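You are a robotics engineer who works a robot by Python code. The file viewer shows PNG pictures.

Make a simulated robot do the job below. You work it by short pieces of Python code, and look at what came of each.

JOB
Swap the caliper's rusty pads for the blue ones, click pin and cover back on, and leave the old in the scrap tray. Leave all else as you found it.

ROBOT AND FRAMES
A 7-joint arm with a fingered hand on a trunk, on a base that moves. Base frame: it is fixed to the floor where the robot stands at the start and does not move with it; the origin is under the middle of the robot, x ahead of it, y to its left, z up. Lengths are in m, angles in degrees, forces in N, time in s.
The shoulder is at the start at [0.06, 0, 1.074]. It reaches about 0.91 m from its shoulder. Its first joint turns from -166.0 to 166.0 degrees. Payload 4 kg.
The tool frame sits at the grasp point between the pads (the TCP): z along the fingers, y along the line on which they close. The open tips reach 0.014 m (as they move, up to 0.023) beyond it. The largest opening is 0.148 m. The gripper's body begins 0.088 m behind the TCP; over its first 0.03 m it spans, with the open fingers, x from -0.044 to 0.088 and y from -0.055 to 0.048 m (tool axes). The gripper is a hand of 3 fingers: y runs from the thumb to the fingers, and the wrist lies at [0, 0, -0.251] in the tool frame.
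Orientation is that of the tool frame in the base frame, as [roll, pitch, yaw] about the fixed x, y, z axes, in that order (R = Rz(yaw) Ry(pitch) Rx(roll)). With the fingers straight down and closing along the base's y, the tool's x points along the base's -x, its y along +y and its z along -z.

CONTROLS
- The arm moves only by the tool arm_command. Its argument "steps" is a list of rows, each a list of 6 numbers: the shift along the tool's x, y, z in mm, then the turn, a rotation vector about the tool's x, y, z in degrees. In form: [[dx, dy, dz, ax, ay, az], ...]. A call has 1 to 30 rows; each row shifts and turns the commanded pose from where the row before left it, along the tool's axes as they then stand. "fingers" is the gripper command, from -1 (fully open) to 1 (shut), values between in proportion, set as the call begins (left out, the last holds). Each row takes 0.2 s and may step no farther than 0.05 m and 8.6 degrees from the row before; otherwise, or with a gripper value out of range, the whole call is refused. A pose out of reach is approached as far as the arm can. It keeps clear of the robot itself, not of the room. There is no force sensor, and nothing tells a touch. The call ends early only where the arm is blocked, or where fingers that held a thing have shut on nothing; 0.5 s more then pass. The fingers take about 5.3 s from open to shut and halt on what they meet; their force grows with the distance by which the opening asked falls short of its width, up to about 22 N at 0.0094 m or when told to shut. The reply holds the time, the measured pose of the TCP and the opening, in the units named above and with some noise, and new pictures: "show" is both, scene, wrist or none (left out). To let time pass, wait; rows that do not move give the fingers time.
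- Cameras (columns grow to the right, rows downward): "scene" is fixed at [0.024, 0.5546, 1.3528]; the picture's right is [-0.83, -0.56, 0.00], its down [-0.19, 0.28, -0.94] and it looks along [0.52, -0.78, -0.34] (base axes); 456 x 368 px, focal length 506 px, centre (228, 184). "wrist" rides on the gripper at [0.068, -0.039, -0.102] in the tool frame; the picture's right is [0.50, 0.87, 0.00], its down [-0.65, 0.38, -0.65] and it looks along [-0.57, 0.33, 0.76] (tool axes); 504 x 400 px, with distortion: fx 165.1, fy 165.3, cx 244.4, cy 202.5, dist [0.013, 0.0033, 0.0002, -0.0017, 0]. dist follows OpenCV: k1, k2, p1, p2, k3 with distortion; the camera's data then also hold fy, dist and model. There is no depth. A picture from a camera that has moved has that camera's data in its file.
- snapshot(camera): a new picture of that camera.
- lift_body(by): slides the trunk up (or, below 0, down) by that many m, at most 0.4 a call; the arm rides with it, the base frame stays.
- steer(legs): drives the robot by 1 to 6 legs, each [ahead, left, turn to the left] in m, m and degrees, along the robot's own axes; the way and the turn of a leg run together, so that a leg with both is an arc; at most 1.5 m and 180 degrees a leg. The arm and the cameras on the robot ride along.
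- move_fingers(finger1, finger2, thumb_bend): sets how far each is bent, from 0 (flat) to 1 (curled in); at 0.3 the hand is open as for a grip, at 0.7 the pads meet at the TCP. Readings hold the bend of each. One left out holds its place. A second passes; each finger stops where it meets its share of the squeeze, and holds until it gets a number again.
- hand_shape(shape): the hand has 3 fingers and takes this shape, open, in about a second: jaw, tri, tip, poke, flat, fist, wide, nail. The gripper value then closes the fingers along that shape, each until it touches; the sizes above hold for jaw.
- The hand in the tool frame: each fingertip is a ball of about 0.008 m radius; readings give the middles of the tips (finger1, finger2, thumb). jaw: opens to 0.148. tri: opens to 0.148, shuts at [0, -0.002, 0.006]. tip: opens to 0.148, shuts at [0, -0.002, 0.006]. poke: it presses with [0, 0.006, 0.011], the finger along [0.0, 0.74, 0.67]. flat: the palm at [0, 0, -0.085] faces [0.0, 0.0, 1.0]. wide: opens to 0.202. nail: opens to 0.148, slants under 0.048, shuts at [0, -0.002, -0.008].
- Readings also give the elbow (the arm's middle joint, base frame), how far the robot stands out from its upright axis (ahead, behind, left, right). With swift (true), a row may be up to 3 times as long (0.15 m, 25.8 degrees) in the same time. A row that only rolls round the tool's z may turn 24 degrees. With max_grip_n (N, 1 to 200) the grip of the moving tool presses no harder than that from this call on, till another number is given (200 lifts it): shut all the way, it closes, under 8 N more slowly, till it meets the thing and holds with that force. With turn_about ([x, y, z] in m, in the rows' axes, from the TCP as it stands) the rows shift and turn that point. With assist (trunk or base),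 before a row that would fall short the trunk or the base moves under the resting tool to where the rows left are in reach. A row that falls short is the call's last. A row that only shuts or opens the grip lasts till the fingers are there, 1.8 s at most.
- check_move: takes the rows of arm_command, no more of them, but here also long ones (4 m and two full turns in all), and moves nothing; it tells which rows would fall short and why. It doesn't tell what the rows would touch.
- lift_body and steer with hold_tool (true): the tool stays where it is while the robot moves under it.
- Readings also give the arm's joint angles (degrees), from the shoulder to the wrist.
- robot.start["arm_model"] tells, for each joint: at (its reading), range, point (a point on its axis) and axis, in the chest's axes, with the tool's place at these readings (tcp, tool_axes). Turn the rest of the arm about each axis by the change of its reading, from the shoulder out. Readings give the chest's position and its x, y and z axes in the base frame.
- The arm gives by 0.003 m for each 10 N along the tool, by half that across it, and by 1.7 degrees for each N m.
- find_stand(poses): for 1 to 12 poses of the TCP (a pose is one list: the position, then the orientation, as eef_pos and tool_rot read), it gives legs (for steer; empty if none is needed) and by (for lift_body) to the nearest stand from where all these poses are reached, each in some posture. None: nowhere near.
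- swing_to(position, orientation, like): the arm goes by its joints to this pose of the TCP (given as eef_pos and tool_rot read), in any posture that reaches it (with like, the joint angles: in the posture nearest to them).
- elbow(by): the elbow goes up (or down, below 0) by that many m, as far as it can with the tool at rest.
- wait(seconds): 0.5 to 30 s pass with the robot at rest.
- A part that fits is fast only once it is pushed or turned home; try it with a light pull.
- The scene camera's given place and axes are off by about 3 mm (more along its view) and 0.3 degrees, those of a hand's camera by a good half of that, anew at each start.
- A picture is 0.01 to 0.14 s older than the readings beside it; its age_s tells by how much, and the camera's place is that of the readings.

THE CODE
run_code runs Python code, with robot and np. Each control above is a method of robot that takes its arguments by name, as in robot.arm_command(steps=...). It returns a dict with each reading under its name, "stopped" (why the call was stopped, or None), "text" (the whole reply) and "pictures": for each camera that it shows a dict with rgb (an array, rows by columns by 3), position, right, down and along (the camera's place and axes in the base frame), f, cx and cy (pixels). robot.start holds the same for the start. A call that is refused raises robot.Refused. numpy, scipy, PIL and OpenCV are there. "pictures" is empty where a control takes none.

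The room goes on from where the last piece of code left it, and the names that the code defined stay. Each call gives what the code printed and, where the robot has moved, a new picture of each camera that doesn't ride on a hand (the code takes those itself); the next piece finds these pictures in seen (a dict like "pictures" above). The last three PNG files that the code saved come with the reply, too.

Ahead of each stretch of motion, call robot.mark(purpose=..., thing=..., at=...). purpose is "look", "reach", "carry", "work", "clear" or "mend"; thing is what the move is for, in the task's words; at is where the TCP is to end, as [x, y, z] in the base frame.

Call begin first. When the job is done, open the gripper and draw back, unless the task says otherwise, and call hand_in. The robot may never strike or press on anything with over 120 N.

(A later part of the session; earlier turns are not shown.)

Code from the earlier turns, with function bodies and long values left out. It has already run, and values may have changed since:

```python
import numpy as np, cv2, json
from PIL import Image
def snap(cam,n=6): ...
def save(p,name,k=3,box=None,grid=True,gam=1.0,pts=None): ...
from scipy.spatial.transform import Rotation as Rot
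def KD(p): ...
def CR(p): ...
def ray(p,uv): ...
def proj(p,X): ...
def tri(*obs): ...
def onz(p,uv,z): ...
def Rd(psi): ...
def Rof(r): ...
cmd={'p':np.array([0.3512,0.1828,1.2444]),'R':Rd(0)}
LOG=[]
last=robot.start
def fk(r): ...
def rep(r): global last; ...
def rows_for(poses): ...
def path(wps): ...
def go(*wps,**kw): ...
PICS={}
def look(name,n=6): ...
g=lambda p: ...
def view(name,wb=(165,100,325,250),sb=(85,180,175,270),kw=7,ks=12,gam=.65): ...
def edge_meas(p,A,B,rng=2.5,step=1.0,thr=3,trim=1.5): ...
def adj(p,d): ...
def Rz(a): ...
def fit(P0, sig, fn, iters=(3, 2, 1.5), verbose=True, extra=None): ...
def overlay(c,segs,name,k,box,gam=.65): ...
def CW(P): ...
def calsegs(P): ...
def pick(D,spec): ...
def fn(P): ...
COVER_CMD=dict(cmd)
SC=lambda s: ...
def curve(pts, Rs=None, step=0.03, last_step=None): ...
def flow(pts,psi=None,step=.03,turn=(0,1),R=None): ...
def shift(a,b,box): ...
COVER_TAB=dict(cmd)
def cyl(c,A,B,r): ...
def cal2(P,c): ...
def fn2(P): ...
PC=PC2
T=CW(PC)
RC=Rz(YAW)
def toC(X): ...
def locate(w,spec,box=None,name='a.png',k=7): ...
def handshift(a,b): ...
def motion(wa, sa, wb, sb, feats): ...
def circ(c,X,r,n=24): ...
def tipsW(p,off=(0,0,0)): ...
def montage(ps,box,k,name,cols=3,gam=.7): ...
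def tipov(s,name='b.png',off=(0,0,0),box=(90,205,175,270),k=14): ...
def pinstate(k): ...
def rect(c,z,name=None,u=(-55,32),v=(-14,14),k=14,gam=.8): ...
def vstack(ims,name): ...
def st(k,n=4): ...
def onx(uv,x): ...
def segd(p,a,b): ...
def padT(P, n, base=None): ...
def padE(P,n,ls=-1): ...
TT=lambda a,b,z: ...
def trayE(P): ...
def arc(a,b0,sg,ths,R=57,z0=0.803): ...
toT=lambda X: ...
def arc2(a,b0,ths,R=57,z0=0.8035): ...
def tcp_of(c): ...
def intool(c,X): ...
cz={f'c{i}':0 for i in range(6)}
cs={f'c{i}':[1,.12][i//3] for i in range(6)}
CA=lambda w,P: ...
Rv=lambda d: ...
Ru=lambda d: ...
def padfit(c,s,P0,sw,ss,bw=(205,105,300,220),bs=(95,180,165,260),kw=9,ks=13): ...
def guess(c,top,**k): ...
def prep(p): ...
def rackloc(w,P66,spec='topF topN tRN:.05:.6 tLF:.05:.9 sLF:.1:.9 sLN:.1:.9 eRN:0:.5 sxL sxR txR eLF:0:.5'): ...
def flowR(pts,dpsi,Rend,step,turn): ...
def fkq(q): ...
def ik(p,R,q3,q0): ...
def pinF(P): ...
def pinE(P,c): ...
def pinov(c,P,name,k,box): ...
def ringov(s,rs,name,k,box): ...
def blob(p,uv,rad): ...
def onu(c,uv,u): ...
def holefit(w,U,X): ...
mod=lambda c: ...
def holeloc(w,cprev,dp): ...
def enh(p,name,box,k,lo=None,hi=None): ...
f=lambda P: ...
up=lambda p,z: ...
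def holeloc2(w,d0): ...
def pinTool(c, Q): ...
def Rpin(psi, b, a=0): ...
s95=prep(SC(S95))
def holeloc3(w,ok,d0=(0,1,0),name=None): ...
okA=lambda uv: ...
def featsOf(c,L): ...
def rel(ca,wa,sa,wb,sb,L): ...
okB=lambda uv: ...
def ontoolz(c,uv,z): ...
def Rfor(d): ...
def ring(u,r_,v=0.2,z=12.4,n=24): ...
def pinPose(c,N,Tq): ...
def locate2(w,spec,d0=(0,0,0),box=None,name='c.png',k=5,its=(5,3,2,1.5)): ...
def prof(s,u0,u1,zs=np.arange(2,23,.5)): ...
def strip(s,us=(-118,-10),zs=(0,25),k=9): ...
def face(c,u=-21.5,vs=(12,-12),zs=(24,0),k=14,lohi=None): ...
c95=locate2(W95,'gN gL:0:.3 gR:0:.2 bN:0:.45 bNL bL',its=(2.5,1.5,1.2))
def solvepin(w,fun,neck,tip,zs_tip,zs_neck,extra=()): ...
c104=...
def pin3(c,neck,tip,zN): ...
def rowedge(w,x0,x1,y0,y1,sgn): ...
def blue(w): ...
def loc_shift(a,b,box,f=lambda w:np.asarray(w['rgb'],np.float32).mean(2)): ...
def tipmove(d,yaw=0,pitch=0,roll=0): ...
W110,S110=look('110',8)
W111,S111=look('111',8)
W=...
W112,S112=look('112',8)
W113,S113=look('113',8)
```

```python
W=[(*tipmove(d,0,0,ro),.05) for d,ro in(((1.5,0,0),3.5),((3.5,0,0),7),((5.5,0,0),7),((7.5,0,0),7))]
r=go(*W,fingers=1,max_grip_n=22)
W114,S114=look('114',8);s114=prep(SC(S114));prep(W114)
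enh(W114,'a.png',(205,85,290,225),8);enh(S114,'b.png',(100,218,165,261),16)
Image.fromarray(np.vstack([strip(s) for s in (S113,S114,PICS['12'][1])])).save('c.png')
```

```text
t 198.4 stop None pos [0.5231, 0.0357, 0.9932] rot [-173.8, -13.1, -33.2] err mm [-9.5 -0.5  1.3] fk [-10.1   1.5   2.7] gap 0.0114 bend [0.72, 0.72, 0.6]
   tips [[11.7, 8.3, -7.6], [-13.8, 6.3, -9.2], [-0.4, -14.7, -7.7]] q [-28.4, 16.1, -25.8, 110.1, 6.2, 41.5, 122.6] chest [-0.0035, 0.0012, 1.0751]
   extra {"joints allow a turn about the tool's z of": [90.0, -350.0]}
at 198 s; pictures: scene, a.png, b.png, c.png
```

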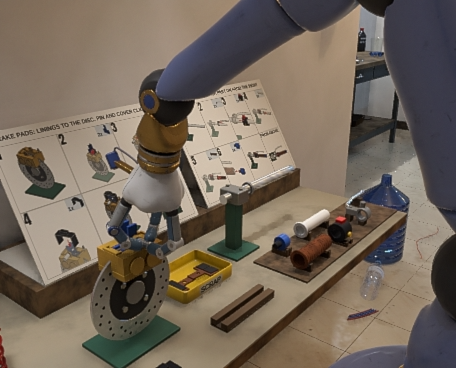

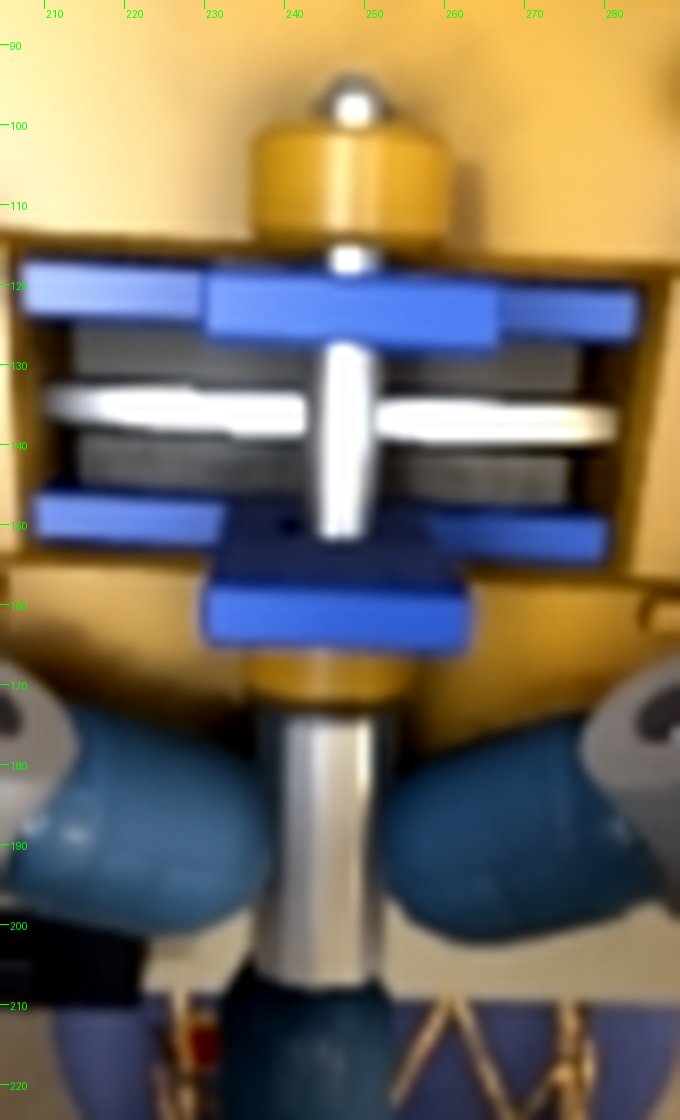

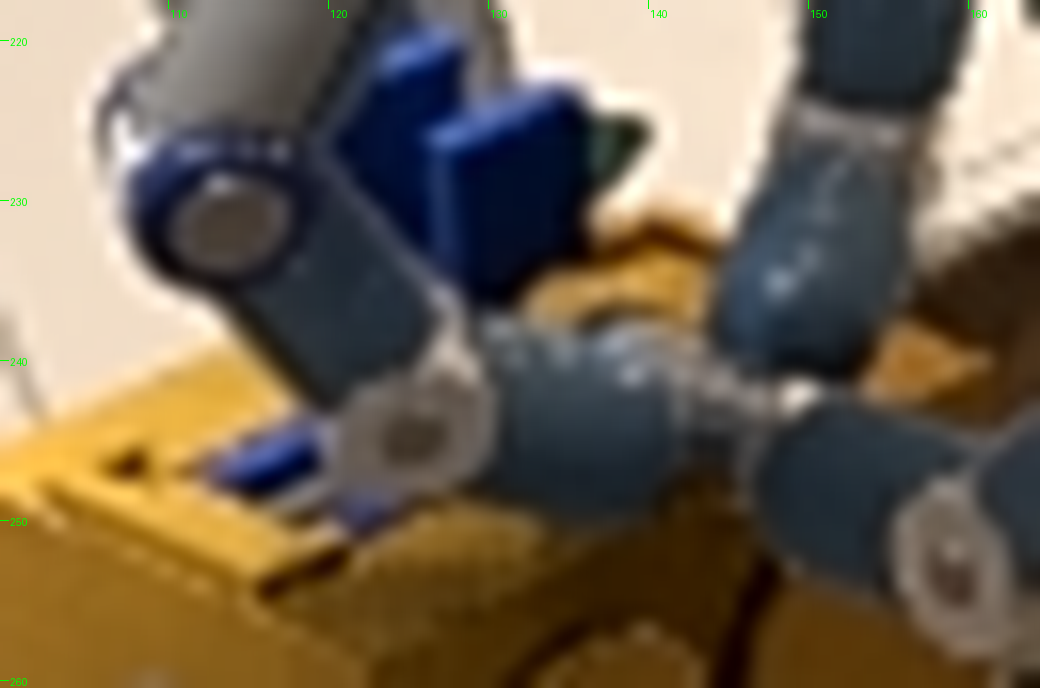

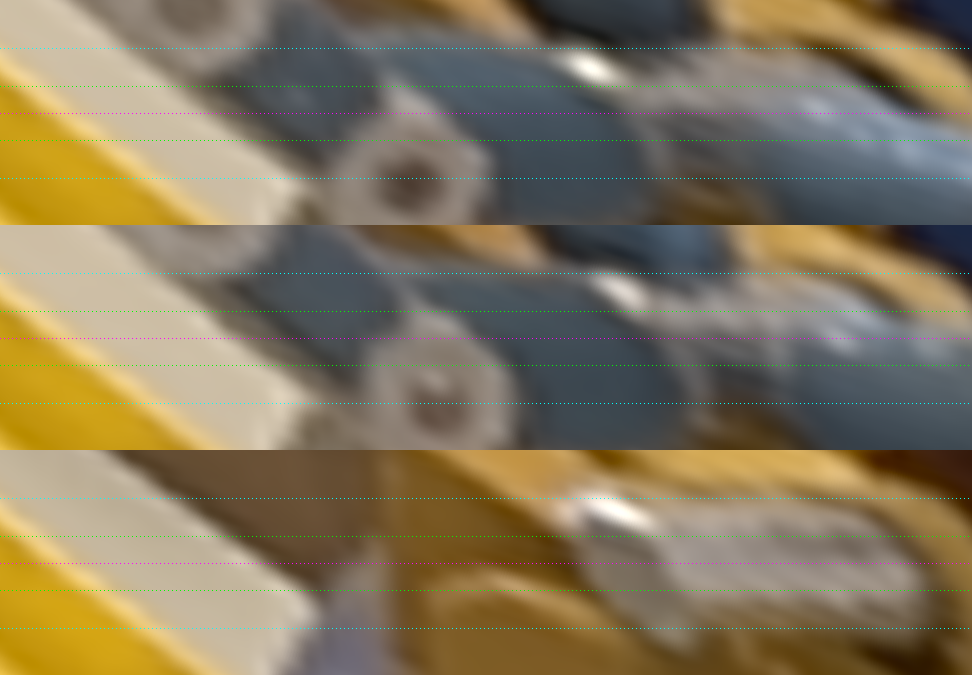

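```python
robot.mark(purpose='work',thing='pin (light pull to check)',at=list(map(float,cmd['p']-RC[:,0]*.0125)))
r=go((tipmove((-12.5,0,0.5))[0],None,.003))
W115,S115=look('115',8);s115=prep(SC(S115));prep(W115)
montage([W114,W115],(215,85,285,225),7,'a.png',cols=2,gam=1)
Image.fromarray(np.vstack([strip(s) for s in (S114,S115,PICS['12'][1])])).save('c.png')
```

```text
t 199.6 stop None pos [0.5229, 0.0358, 0.9925] rot [-173.6, -13.3, -33.3] err mm [ 2.8 -1.5  0.1] fk [ 3.6 -0.7 -0.6] gap 0.0093 bend [0.73, 0.74, 0.61]
   tips [[10.0, 8.0, -9.0], [-11.2, 5.0, -9.9], [0.0, -12.6, -8.1]] q [-29.0, 15.2, -26.1, 111.5, 5.6, 40.4, 123.4] chest [0.0019, 0.0005, 1.0736]
   extra {"joints allow a turn about the tool's z of": [90.0, -350.0]}
at 200 s; pictures: scene, a.png, c.png
```

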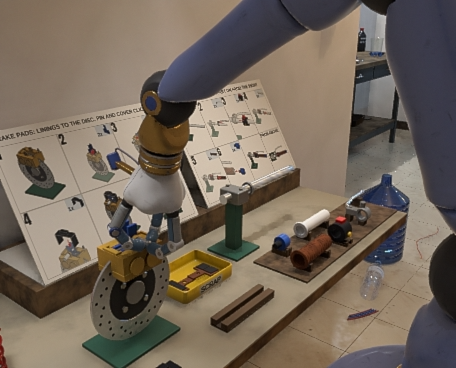

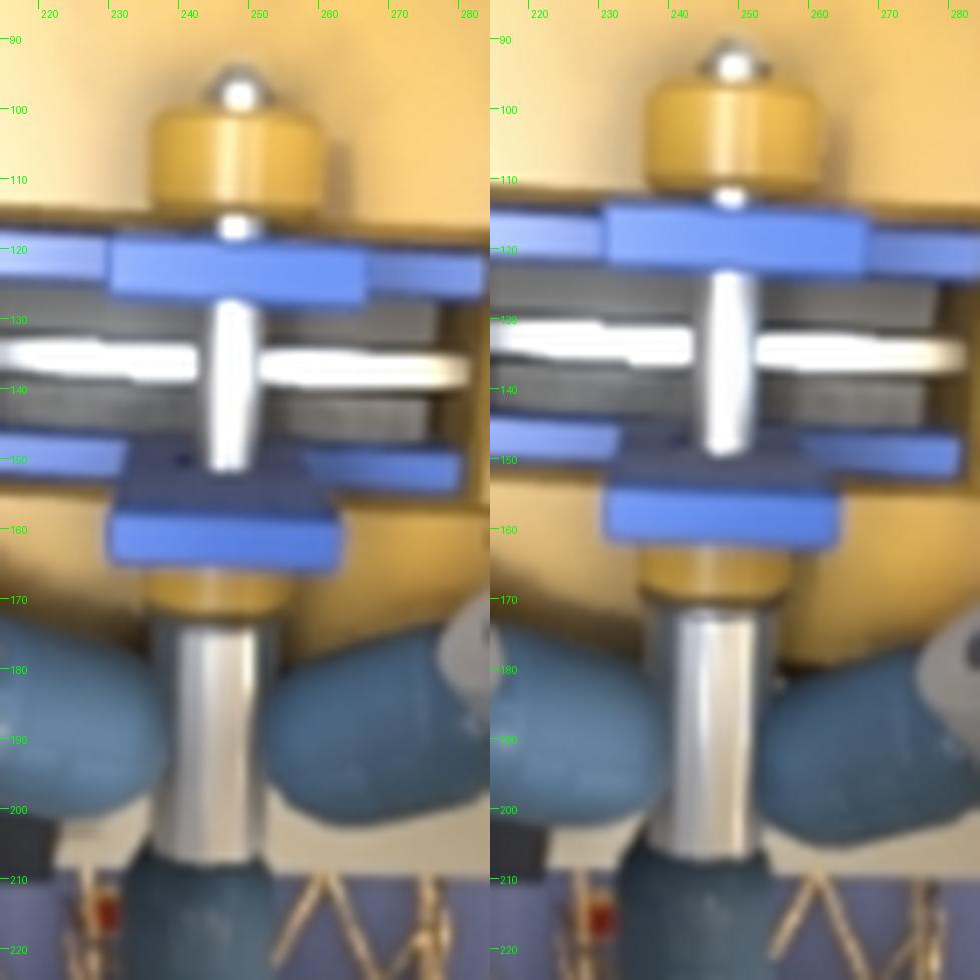

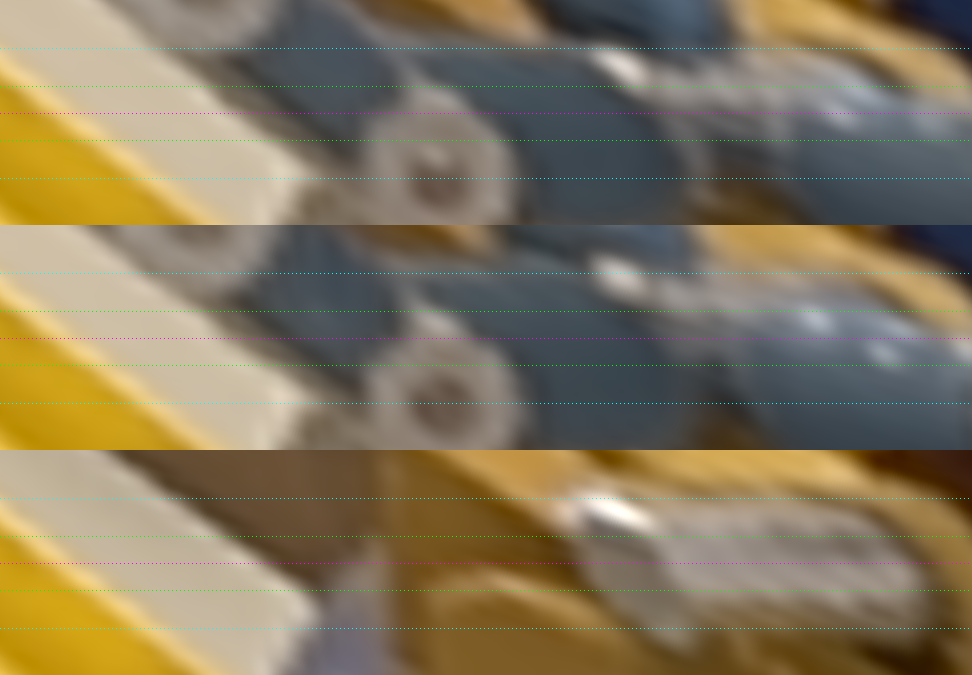

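```python
robot.mark(purpose='clear',thing='pin',at=list(map(float,cmd['p']-RC[:,0]*.03)))
r=go((tipmove((2,0,0))[0],None,.001),fingers=0.58,max_grip_n=200)
def covT(P):
    Q=Rot.from_euler('xyz',[P['va'],P['vb'],P['vc']],degrees=True).as_matrix();o=np.array([P['vu'],P['vv'],P['vz']])
    return lambda a,b,z:T(*(o+Q@np.array([a,b,z-48.])))   # pose of the rib's middle, 48 mm over the feet
def covE(P):
    F=covT(P);D={}
    for n,(a,b,z,z0) in dict(c=(P['ca'],P['cb'],P['ch'],0),r=(P['ra'],P['rb'],P['rh'],P['ch'])).items():
        D[n+'N']=(F(-a,b,z),F(-a,-b,z));D[n+'F']=(F(a,b,z),F(a,-b,z));D[n+'L']=(F(-a,b,z),F(a,b,z));D[n+'R']=(F(-a,-b,z),F(a,-b,z))
        for i,sa in(('N',-1),('F',1)):
            for j,sb in(('L',1),('R',-1)): D[n+i+j]=(F(sa*a,sb*b,z),F(sa*a,sb*b,z0))
    a,b=P['ca'],P['cb'];D['fL']=(F(-a,b,0),F(a,b,0));D['fR']=(F(-a,-b,0),F(a,-b,0))
    return D
PV0=dict(PC,vu=-133,vv=70,vz=-138.8,va=0,vb=0,vc=0)
overlay(c95,list(covE(PV0).values()),'a.png',12,(235,55,315,115));overlay(c104,list(covE(PV0).values()),'b.png',12,(155,95,230,155));overlay(s95,list(covE(PV0).values()),'c.png',14,(140,345,200,368))
```

```text
t 200.4 stop None pos [0.5225, 0.0378, 0.9937] rot [-173.6, -13.3, -33.4] err mm [0.4 0.6 1.3] fk [ 0.4 -0.5  1.4] gap 0.0146 bend [0.71, 0.72, 0.59]
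   tips [[12.3, 10.5, -8.2], [-12.8, 5.6, -8.8], [-0.2, -16.1, -7.2]] q [-29.1, 15.2, -26.1, 111.4, 5.5, 40.5, 123.5] chest [0.0004, -0.0001, 1.0749]
   extra {"joints allow a turn about the tool's z of": [90.0, -350.0]}
at 200 s; pictures: scene, a.png, b.png, c.png
```

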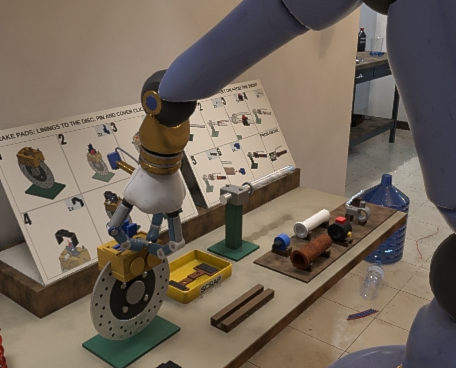

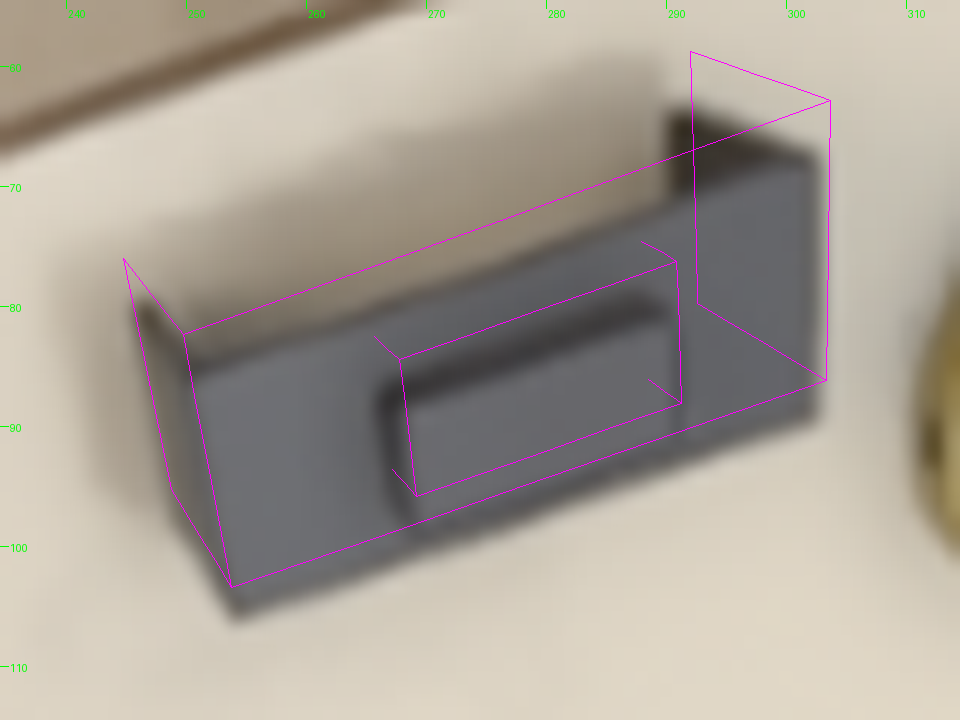

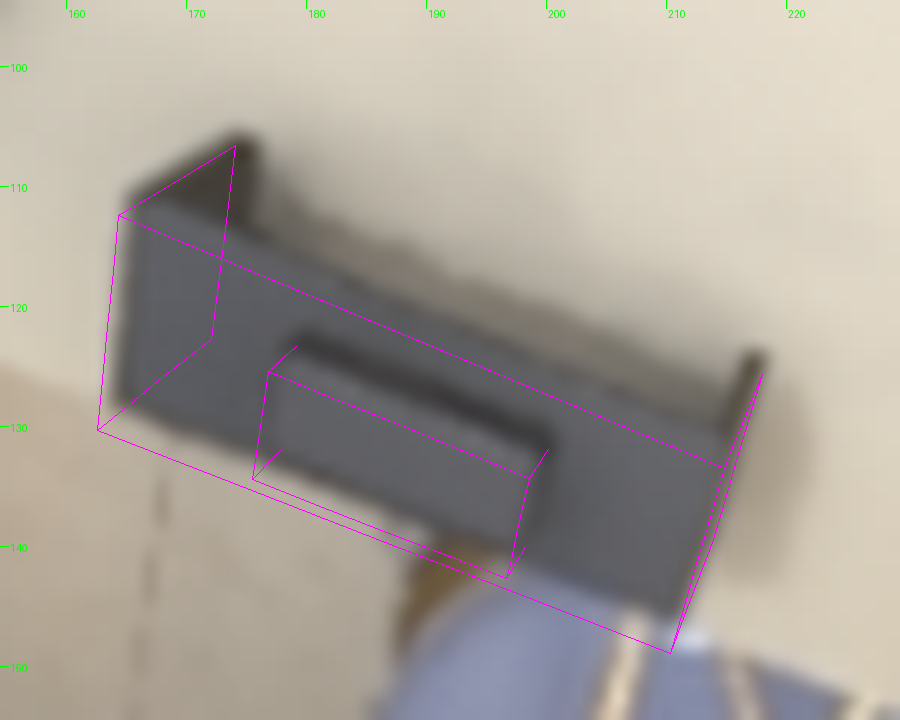

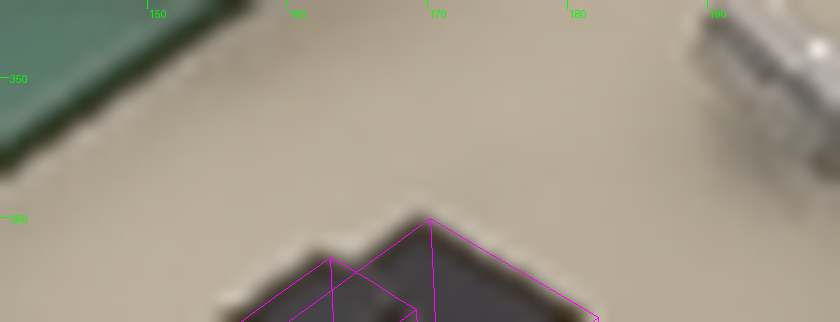

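```python
import inspect
print(cmd)
print(last['text'][:1500] if isinstance(last,dict) and 'text' in last else last)
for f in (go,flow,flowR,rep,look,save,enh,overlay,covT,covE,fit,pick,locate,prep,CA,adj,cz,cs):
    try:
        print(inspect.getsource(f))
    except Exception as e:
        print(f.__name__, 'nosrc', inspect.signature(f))
w,s=look('116',3)
```

```text
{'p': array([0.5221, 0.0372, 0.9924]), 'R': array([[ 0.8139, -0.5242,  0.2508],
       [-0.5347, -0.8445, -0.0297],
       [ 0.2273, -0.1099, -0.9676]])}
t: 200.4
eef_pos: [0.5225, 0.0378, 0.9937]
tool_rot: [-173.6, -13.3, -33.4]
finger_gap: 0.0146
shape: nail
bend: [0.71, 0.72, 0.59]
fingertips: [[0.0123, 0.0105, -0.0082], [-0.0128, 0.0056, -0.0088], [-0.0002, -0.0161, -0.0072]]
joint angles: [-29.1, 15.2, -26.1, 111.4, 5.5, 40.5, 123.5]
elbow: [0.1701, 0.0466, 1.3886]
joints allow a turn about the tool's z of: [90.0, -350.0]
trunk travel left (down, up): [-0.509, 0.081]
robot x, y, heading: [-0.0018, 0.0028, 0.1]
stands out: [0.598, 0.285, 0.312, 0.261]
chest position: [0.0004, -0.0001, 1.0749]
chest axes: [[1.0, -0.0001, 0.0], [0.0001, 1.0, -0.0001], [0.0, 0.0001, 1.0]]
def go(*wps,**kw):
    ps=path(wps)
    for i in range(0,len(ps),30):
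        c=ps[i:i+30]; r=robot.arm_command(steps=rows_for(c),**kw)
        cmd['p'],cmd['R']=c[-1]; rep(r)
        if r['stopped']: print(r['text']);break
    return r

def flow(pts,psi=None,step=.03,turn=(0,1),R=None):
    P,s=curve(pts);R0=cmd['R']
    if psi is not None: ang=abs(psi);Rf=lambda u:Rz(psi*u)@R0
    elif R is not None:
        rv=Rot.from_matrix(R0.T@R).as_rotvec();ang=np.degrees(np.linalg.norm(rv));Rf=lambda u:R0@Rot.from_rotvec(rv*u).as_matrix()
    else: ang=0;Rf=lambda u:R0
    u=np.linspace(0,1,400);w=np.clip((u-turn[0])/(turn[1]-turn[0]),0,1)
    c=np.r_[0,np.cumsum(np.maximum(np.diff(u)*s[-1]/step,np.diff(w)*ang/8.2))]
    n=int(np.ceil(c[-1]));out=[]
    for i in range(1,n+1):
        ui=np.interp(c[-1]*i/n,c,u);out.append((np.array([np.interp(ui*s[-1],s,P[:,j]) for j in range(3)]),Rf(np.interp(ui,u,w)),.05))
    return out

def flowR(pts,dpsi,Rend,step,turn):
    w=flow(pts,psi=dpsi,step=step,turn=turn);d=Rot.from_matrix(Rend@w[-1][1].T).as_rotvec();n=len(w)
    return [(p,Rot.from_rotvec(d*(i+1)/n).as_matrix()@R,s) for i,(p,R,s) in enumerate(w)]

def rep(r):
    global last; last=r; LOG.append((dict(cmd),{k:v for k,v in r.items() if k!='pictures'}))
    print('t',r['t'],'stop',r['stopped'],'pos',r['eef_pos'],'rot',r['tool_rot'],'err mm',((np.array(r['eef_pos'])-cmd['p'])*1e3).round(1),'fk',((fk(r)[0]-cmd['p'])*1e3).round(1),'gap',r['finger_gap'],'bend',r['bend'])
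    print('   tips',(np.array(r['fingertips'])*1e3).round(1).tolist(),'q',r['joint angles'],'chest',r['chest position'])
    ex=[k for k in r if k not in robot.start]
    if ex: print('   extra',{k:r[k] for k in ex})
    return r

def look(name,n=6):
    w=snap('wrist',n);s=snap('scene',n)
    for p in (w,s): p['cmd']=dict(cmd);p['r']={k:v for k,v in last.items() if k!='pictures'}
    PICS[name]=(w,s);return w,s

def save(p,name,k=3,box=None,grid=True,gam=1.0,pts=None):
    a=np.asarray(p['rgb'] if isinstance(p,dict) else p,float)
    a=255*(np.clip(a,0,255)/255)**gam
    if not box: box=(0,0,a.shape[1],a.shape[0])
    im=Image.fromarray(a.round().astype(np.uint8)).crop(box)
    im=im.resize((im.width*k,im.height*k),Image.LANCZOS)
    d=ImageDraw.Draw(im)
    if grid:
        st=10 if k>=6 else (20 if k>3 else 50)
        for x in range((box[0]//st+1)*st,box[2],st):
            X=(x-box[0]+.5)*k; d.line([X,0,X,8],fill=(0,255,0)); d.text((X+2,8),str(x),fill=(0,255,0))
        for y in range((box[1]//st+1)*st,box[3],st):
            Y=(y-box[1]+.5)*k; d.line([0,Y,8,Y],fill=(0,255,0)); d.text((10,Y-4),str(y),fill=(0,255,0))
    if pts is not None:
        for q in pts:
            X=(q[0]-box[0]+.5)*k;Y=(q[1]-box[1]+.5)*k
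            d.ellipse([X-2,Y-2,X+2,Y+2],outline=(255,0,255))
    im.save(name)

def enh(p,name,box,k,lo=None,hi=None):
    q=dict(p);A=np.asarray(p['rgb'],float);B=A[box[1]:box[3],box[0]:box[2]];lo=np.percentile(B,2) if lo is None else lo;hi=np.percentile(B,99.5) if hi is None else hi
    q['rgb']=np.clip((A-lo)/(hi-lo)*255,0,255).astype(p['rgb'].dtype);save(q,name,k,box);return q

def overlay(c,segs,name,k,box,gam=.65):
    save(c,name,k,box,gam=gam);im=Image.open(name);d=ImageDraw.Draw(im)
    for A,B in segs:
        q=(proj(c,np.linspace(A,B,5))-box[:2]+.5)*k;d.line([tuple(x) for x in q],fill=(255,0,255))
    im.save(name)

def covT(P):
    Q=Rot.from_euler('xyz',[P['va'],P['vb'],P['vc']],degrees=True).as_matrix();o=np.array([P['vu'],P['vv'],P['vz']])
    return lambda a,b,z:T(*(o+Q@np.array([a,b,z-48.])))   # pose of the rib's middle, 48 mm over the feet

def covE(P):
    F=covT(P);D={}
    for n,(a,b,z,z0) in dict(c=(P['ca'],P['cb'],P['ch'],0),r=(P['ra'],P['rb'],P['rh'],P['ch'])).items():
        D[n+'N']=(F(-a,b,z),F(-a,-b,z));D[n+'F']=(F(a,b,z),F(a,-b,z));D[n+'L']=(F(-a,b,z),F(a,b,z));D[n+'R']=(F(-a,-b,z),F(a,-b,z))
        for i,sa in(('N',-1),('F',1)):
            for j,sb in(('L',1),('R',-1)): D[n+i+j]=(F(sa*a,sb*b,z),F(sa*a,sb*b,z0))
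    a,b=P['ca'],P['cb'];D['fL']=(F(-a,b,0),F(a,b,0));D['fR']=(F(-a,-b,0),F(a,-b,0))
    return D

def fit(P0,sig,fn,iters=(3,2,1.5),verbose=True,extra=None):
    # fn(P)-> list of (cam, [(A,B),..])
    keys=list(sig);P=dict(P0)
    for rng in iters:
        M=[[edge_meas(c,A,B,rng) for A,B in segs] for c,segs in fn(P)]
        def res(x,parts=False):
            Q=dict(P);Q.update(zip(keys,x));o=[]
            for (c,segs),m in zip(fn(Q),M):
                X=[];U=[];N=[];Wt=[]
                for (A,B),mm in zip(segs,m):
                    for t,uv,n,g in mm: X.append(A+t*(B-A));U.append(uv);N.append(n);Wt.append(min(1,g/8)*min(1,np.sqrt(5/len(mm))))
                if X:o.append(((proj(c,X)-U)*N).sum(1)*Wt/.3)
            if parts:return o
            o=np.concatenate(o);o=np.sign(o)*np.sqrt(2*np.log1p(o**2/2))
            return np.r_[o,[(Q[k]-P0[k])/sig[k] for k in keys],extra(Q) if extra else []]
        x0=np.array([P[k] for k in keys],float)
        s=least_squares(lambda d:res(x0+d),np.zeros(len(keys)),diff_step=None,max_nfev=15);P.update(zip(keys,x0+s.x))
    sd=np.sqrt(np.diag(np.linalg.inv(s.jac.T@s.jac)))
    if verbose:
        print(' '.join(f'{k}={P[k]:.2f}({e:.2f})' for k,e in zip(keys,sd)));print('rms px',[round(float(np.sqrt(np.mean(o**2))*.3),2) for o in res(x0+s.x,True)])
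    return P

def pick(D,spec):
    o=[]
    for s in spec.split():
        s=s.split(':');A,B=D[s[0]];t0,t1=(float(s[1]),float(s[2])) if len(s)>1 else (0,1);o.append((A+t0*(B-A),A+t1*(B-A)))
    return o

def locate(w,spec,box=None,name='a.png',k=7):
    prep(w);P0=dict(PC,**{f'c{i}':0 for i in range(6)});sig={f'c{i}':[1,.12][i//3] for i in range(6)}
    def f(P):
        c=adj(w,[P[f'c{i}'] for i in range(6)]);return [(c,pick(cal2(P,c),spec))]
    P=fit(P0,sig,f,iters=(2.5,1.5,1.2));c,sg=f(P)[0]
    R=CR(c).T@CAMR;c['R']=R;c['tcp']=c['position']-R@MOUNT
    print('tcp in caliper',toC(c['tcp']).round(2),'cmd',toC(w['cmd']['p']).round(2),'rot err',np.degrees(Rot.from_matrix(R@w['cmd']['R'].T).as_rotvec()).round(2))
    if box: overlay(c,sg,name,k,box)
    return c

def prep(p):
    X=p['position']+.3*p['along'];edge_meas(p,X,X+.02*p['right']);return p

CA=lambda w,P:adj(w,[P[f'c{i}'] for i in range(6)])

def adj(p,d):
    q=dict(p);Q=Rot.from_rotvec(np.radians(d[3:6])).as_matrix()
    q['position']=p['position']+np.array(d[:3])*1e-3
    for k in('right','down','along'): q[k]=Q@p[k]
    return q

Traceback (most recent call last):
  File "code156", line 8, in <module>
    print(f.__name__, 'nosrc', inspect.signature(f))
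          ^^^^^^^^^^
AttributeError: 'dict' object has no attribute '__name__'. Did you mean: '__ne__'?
at 200 s; pictures: none, as the robot has not moved
```

```python
w,s=look('116',4)
print(PV0); print(COVER_CMD, COVER_TAB); print(cz,cs)
r=robot.snapshot(camera='wrist'); print(r['text'][:900])
save(w,'a.png',2,gam=.7); save(s,'b.png',3,gam=.8)
```

```text
{'x': np.float64(562.6484500521395), 'y': np.float64(35.098574764608166), 'z': np.float64(987.8491662632576), 'yaw': np.float64(-5.109281254478294), 'ca': np.float64(12.519792520219893), 'cb': np.float64(35.34057010939877), 'ch': np.float64(42.26365842523154), 'bu': np.float64(31.604252371244943), 'bv': np.float64(40.54831846941141), 'ra': np.float64(6.393144550488182), 'rb': np.float64(14.912493559081524), 'rh': np.float64(53.33685846910408), 'g0': np.float64(-41.23665699703962), 'g1': np.float64(58.95434717969011), 'gv': np.float64(70.0360775688738), 'gz': np.float64(-179.97187237345295), 's_0': np.float64(0.8705539198570165), 's_1': np.float64(1.7063775915997783), 's_2': np.float64(1.0553269351394068), 's_3': np.float64(-0.055926072345164994), 's_4': np.float64(0.21242781069631683), 's_5': np.float64(-0.09388014889783994), 'w1_0': np.float64(0.45434105781633327), 'w1_1': np.float64(-0.13488941685857403), 'w1_2': np.float64(-0.8799576691474673), 'w1_3': np.float64(-0.10356165226265372), 'w1_4': np.float64(0.05202482198372961), 'w1_5': np.float64(-0.10312408082626148), 'w2_0': np.float64(-1.1348607564513555), 'w2_1': np.float64(-0.4683733932014684), 'w2_2': np.float64(2.1301278757407363), 'w2_3': np.float64(0.07102544134768986), 'w2_4': np.float64(0.07713868195649018), 'w2_5': np.float64(0.29099885063071373), 'w4_0': np.float64(-0.19799891500306938), 'w4_1': np.float64(0.35088358032578615), 'w4_2': np.float64(0.030110765777865388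), 'w4_3': np.float64(0.05061110932745547), 'w4_4': np.float64(0.13449669663320366), 'w4_5': np.float64(-0.01093081590811598), 'pv': np.float64(0.4474502154747305), 'pz': np.float64(12.494949738274096), 'pr': np.float64(5.923340796656487), 'pe': np.float64(-47.10214363298143), 'pi': np.float64(-22.353666556412907), 'wu': np.float64(13.161461378330692), 'wv': np.float64(27.240387825088117), 'tw': np.float64(8.873950521470572), 'tz': np.float64(36.07396601304921), 'th': np.float64(3.015058883026328), 'un': np.float64(-9.176203795600273), 'uf': np.float64(9.399639869220685), 'w12_0': np.float64(0.7644937480773035), 'w12_1': np.float64(-0.017796934505670055), 'w12_2': np.float64(-1.4794393783635713), 'w12_3': np.float64(0.09548227203961246), 'w12_4': np.float64(0.09880632711842356), 'w12_5': np.float64(-0.06395518056116065), 'vu': -133, 'vv': 70, 'vz': -138.8, 'va': 0, 'vb': 0, 'vc': 0}
{'p': array([0.5692, 0.0355, 1.0443]), 'R': array([[ 0.0854,  0.9963,  0.    ],
       [ 0.9963, -0.0854,  0.    ],
       [ 0.    ,  0.    , -1.    ]])} {'p': array([0.452, 0.115, 0.857]), 'R': array([[ 0.0854,  0.9963,  0.    ],
       [ 0.9963, -0.0854,  0.    ],
       [ 0.    ,  0.    , -1.    ]])}
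{'c0': 0, 'c1': 0, 'c2': 0, 'c3': 0, 'c4': 0, 'c5': 0} {'c0': 1, 'c1': 1, 'c2': 1, 'c3': 0.12, 'c4': 0.12, 'c5': 0.12}
taken
at 201 s; pictures: a.png, b.png
```

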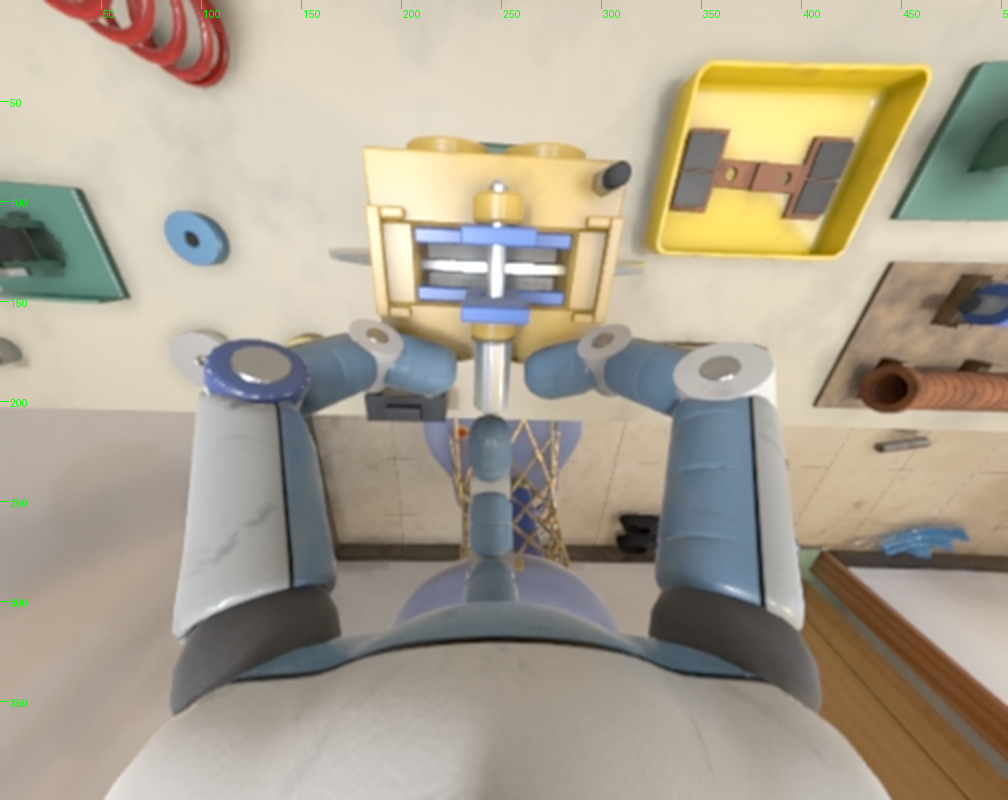

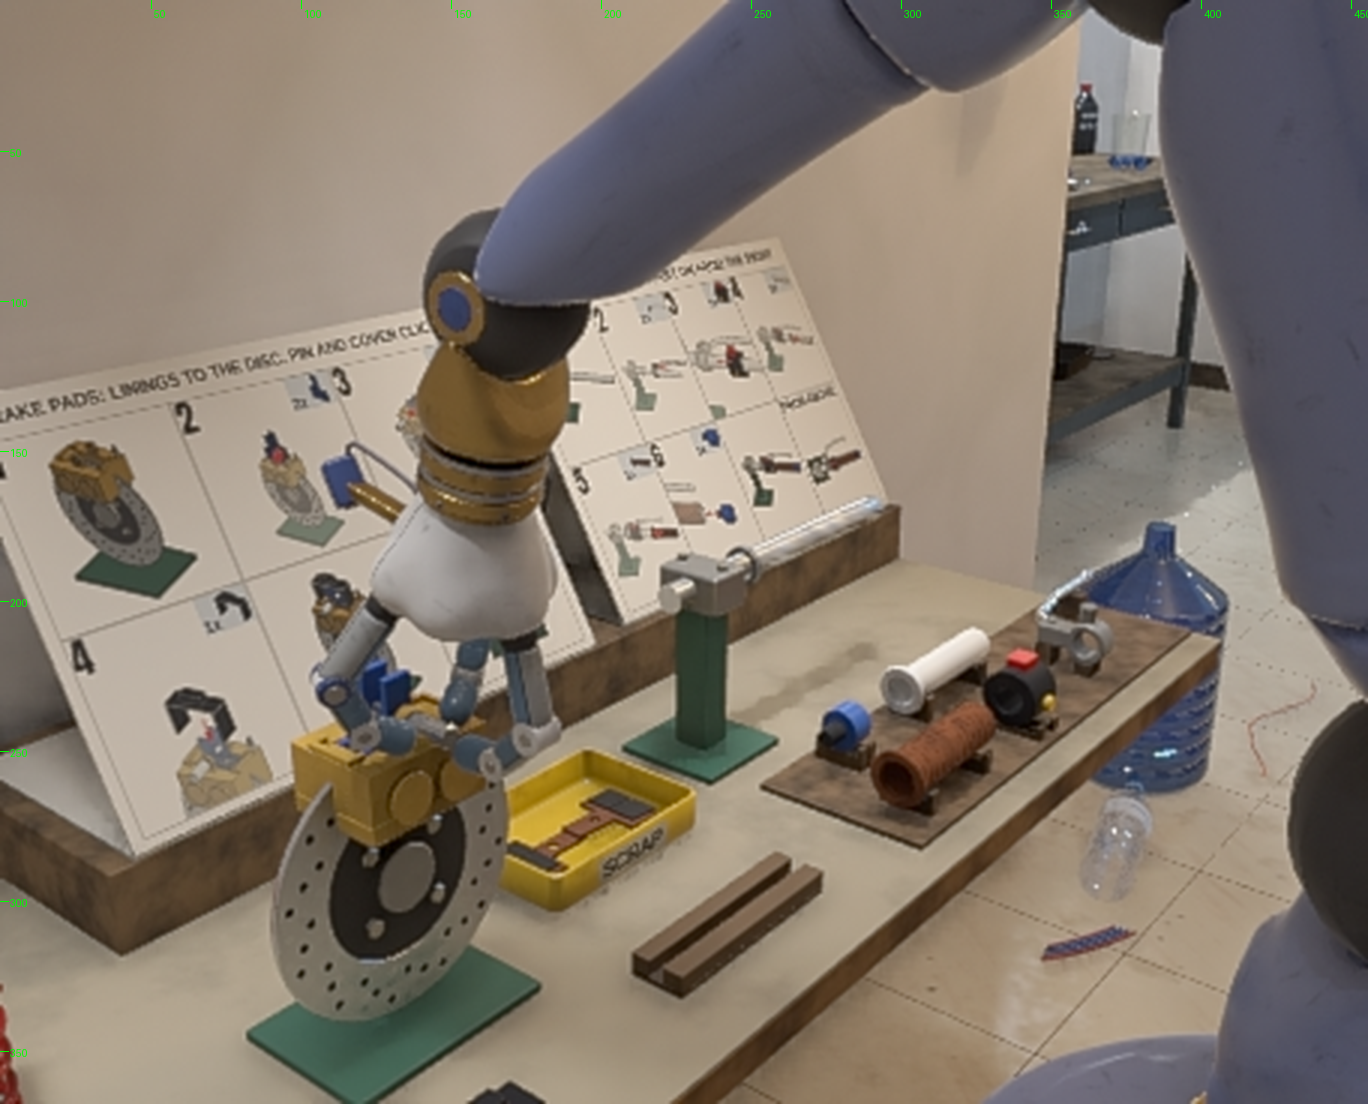

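```python
PV=dict(PV0,vu=-129.5,vv=70)
for n,c in (('a',c95),('b',c104)):
    D=covE(PV); q=proj(c,[T(-129.5,70,-150)])[0]; print(n,q,toC(c['position']))
    box=(int(q[0])-45,int(q[1])-40,int(q[0])+45,int(q[1])+40)
    overlay(c,list(D.values()),n+'.png',10,box,gam=.5)
```

```text
a [276.4301  86.5021] [-202.492     2.1077  113.1662]
b [190.389  128.5915] [-34.6695  27.0162 109.7802]
at 201 s; pictures: a.png, b.png
```

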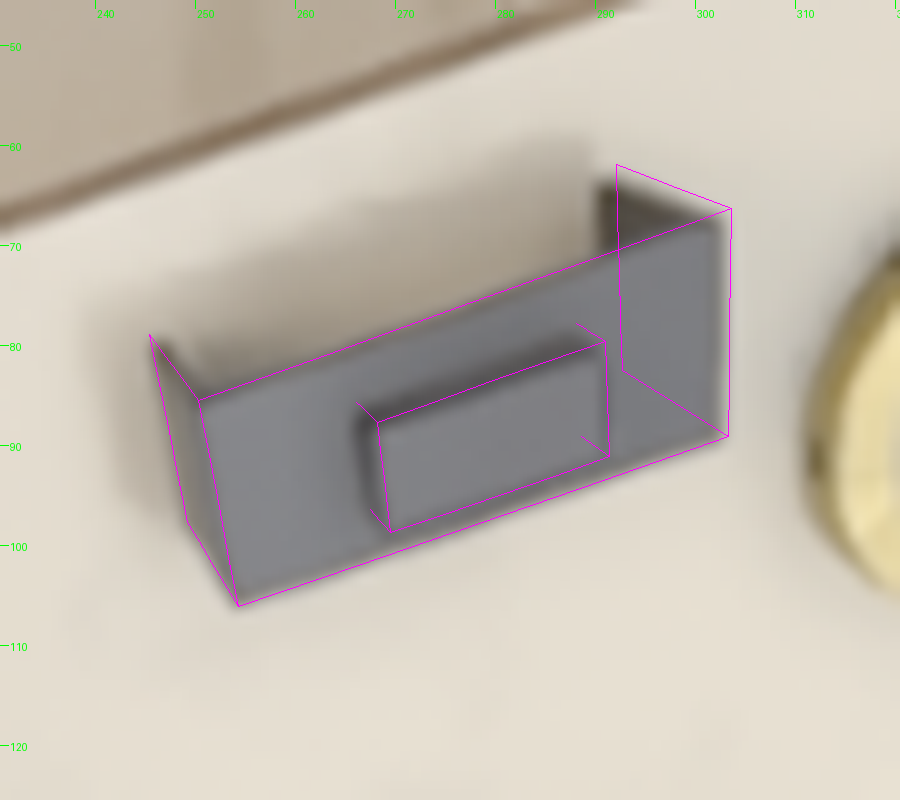

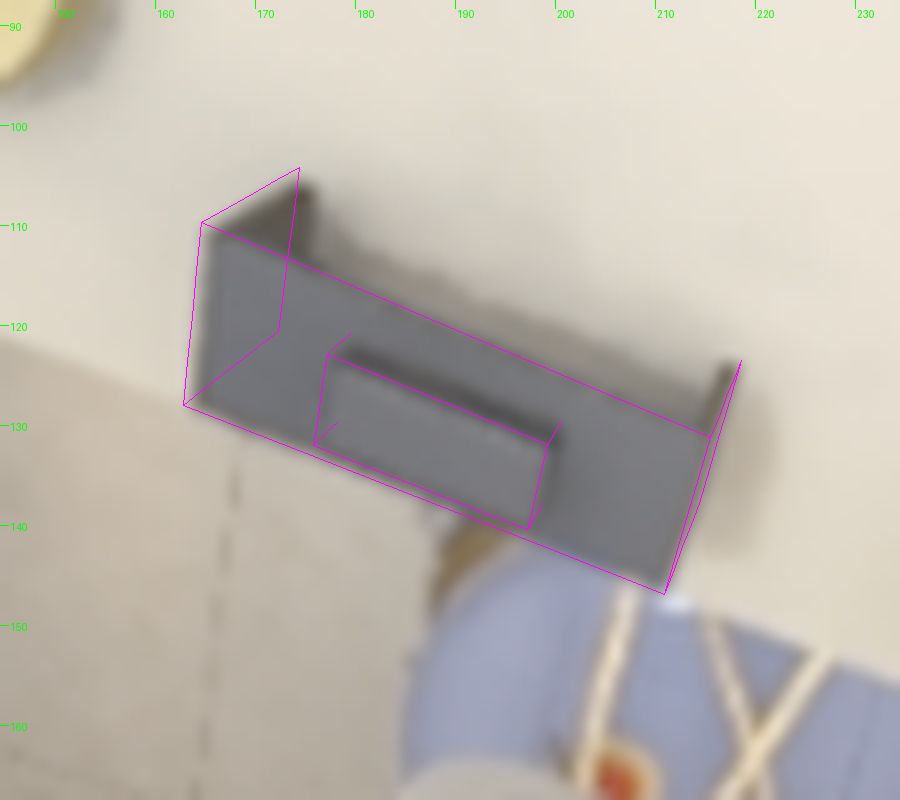

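```python
for i,(c,r) in enumerate(LOG[:22]):
    print(i,r['t'],'cmd',toC(c['p']).round(1),'pos',toC(np.array(r['eef_pos'])).round(1),r['tool_rot'],r['bend'],(np.array(r['fingertips'])*1e3).round(1).tolist(),r['joint angles'])
print(list(PICS)[:16])
for k in list(PICS)[:12]:
    w_,s_=PICS[k]; print(k, toC(w_['cmd']['p']).round(1) if 'cmd' in w_ else None, w_.get('r',{}).get('t'))
```

```text
0 2.9 cmd [ 5.7 -3.6 97.2] pos [ 6.2 -3.9 98.4] [179.9, 0.0, 85.8] [0.5, 0.5, 0.5] [[39.2, 22.2, 5.5], [-38.6, 22.2, 5.9], [-0.5, -45.0, 6.4]] [-21.2, 29.0, -27.4, 73.3, 13.0, 80.7, -1.1]
1 3.4 cmd [ 5.7 -3.6 97.2] pos [ 6.4 -3.9 98.2] [179.8, 0.2, 85.9] [0.5, 0.5, 0.5] [[39.2, 22.2, 5.5], [-38.6, 22.2, 5.9], [-0.5, -45.0, 6.4]] [-21.2, 28.8, -27.4, 73.4, 12.9, 80.5, -1.2]
2 3.9 cmd [ 5.7 -3.6 97.2] pos [ 6.4 -3.9 98.2] [179.7, 0.2, 85.9] [0.5, 0.5, 0.5] [[39.2, 22.2, 5.5], [-38.6, 22.2, 5.9], [-0.5, -45.0, 6.4]] [-21.2, 28.8, -27.4, 73.5, 12.9, 80.5, -1.3]
3 4.4 cmd [ 5.7 -3.6 97.2] pos [ 6.4 -3.9 98.2] [179.8, 0.2, 85.9] [0.5, 0.5, 0.5] [[39.2, 22.2, 5.5], [-38.6, 22.2, 5.9], [-0.5, -45.0, 6.4]] [-21.2, 28.8, -27.4, 73.5, 12.9, 80.5, -1.3]
4 4.9 cmd [ 5.7 -3.6 97.2] pos [ 6.4 -3.9 98.2] [179.8, 0.2, 85.9] [0.5, 0.5, 0.5] [[39.2, 22.2, 5.5], [-38.6, 22.2, 5.9], [-0.5, -45.0, 6.4]] [-21.2, 28.8, -27.4, 73.5, 12.9, 80.5, -1.3]
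5 6.8 cmd [ 6.3  0.6 56.2] pos [ 6.8  1.  55.9] [179.8, 0.1, 85.0] [0.59, 0.59, 0.58] [[24.3, 14.2, 5.9], [-23.3, 14.4, 5.7], [-0.7, -27.1, 6.1]] [-23.4, 30.4, -29.1, 79.1, 14.8, 74.1, -1.3]
6 7.4 cmd [ 6.5  1.  58.2] pos [ 7.4  1.6 58.4] [179.8, 0.1, 84.9] [0.59, 0.59, 0.58] [[24.3, 14.2, 5.9], [-23.3, 14.4, 5.7], [-0.7, -27.1, 6.1]] [-23.4, 30.4, -29.1, 78.8, 14.7, 74.5, -1.2]
7 8.6 cmd [ 6.5  1.  58.2] pos [ 6.   1.1 59.2] [179.6, 0.1, 85.0] [0.62, 0.62, 0.66] [[14.9, 10.5, 11.1], [-15.0, 11.1, 10.5], [-0.5, -17.2, 6.8]] [-23.5, 30.1, -29.2, 79.1, 14.6, 74.2, -1.2]
8 9.8 cmd [ 6.5  1.  58.2] pos [ 6.2  1.  58.7] [179.8, 0.1, 84.9] [0.62, 0.62, 0.63] [[19.8, 10.4, 5.6], [-19.7, 11.2, 5.9], [-0.1, -20.6, 6.4]] [-23.4, 30.4, -29.1, 78.7, 14.7, 74.5, -1.2]
9 11.1 cmd [ 6.5  1.  58.2] pos [ 6.1  1.  58.7] [179.8, 0.0, 84.9] [0.66, 0.67, 0.63] [[12.7, 7.1, 7.1], [-11.3, 7.2, 4.9], [-0.4, -19.5, 5.1]] [-23.4, 30.3, -29.1, 78.9, 14.7, 74.4, -1.2]
10 11.8 cmd [ 6.5  1.  56.5] pos [ 6.7  0.2 57.1] [179.9, 0.1, 84.9] [0.66, 0.65, 0.64] [[13.6, 8.5, 4.5], [-14.9, 8.1, 5.8], [0.6, -19.9, 6.4]] [-23.3, 30.4, -29.1, 78.9, 14.7, 74.4, -1.3]
11 12.9 cmd [ 6.5  1.  56.5] pos [ 6.7  0.4 59.8] [179.9, 0.1, 84.9] [0.67, 0.67, 0.67] [[9.7, 7.0, 8.4], [-9.4, 7.6, 7.7], [0.0, -18.6, 8.5]] [-23.3, 30.4, -29.1, 78.6, 14.6, 74.7, -1.2]
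12 14.9 cmd [ 6.5  1.  78.5] pos [ 6.   1.  79.6] [179.8, 0.1, 84.9] [0.67, 0.67, 0.67] [[9.7, 7.0, 8.4], [-9.4, 7.6, 7.7], [0.0, -17.0, 8.6]] [-23.1, 29.5, -29.2, 76.1, 14.2, 77.7, -0.8]
13 18.0 cmd [-117.3   69.7 -121.8] pos [-117.    69.6 -120.7] [179.9, 0.1, 85.0] [0.67, 0.67, 0.67] [[9.7, 7.0, 8.4], [-9.4, 7.6, 7.7], [0.0, -17.0, 8.6]] [-34.7, 29.0, -21.9, 116.4, 17.0, 37.6, 6.7]
14 19.1 cmd [-117.3   69.7 -128.3] pos [-116.7   69.4 -129. ] [179.9, 0.1, 84.9] [0.67, 0.67, 0.67] [[9.7, 7.0, 8.4], [-8.6, 6.5, 7.8], [0.0, -17.0, 8.6]] [-34.3, 29.9, -21.4, 116.4, 17.5, 36.6, 6.3]
15 19.7 cmd [-117.3   69.7 -130.8] pos [-117.8   69.5 -128.9] [179.8, 0.1, 84.9] [0.67, 0.67, 0.66] [[9.8, 7.0, 6.4], [-10.3, 8.4, 7.0], [0.9, -18.4, 8.6]] [-34.3, 30.1, -21.4, 116.4, 17.6, 36.4, 6.3]
16 20.8 cmd [-117.3   69.7 -130.8] pos [-117.5   70.2 -129.6] [179.8, 0.1, 84.9] [0.62, 0.62, 0.6] [[20.1, 11.4, 5.4], [-20.1, 11.9, 6.6], [-0.5, -26.6, 5.5]] [-34.1, 30.2, -21.3, 116.5, 17.7, 36.3, 6.2]
17 23.3 cmd [-40.8   0.1  61.7] pos [-40.4   0.5  61.8] [180.0, 0.0, 85.0] [0.6, 0.6, 0.6] [[23.3, 12.1, 6.3], [-22.9, 12.9, 6.8], [-0.5, -26.6, 5.5]] [-26.2, 21.6, -28.2, 90.8, 10.6, 70.3, 1.1]
18 24.7 cmd [-40.7   0.2  20.2] pos [-41.3  -1.   20.7] [179.8, 0.1, 84.9] [0.63, 0.62, 0.62] [[19.0, 10.8, 5.5], [-18.5, 10.7, 5.2], [0.6, -21.7, 6.4]] [-27.6, 24.0, -29.9, 95.4, 13.0, 63.9, -0.7]
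19 25.4 cmd [-40.3   2.   19.6] pos [-39.7  -1.2  19.8] [179.8, 0.1, 84.9] [0.66, 0.66, 0.63] [[14.4, 9.3, 5.6], [-15.0, 7.7, 5.1], [0.0, -17.5, 5.0]] [-27.6, 24.2, -29.8, 95.2, 13.0, 63.9, -0.7]
20 26.2 cmd [-40.3   2.   19.6] pos [-39.6  -1.6  19.9] [179.8, 0.1, 84.9] [0.69, 0.68, 0.65] [[10.4, 6.2, 2.5], [-11.0, 6.4, 4.0], [0.2, -14.4, 4.0]] [-27.6, 24.2, -29.8, 95.2, 13.0, 63.9, -0.7]
21 27.4 cmd [-48.3   2.   19.6] pos [-45.4  -0.6  20.1] [179.7, 0.1, 84.9] [0.69, 0.68, 0.65] [[9.5, 6.0, 4.6], [-11.8, 7.1, 4.0], [0.8, -13.2, 3.4]] [-28.3, 23.0, -29.9, 96.7, 12.4, 63.2, 0.0]
['0', '1', '2', '3', '4', '5', '6', '7', '8', '9', '10', '11', '12', '13', '14', '15']
0 [-223.8  128.3  256.6] 0.0
1 [ 5.7 -3.6 97.2] 4.9
2 [ 6.3  0.6 56.2] 6.8
3 [ 6.5  1.  58.2] 8.6
4 [ 6.5  1.  58.2] 9.8
5 [ 6.5  1.  58.2] 11.1
6 [ 6.5  1.  56.5] 12.9
7 [ 6.5  1.  78.5] 14.9
8 [-117.3   69.7 -121.8] 18.0
9 [-117.3   69.7 -128.3] 19.1
10 [-117.3   69.7 -130.8] 19.7
11 [-117.3   69.7 -130.8] 20.8
at 201 s; pictures: none, as the robot has not moved
```

```python
montage([PICS[k][0] for k in ('4','6','7','8')],(180,140,320,270),4,'a.png',2)
montage([PICS[k][1] for k in ('1','6','7','12')],(85,195,175,290),6,'b.png',2)
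```

```text
at 201 s; pictures: a.png, b.png
```

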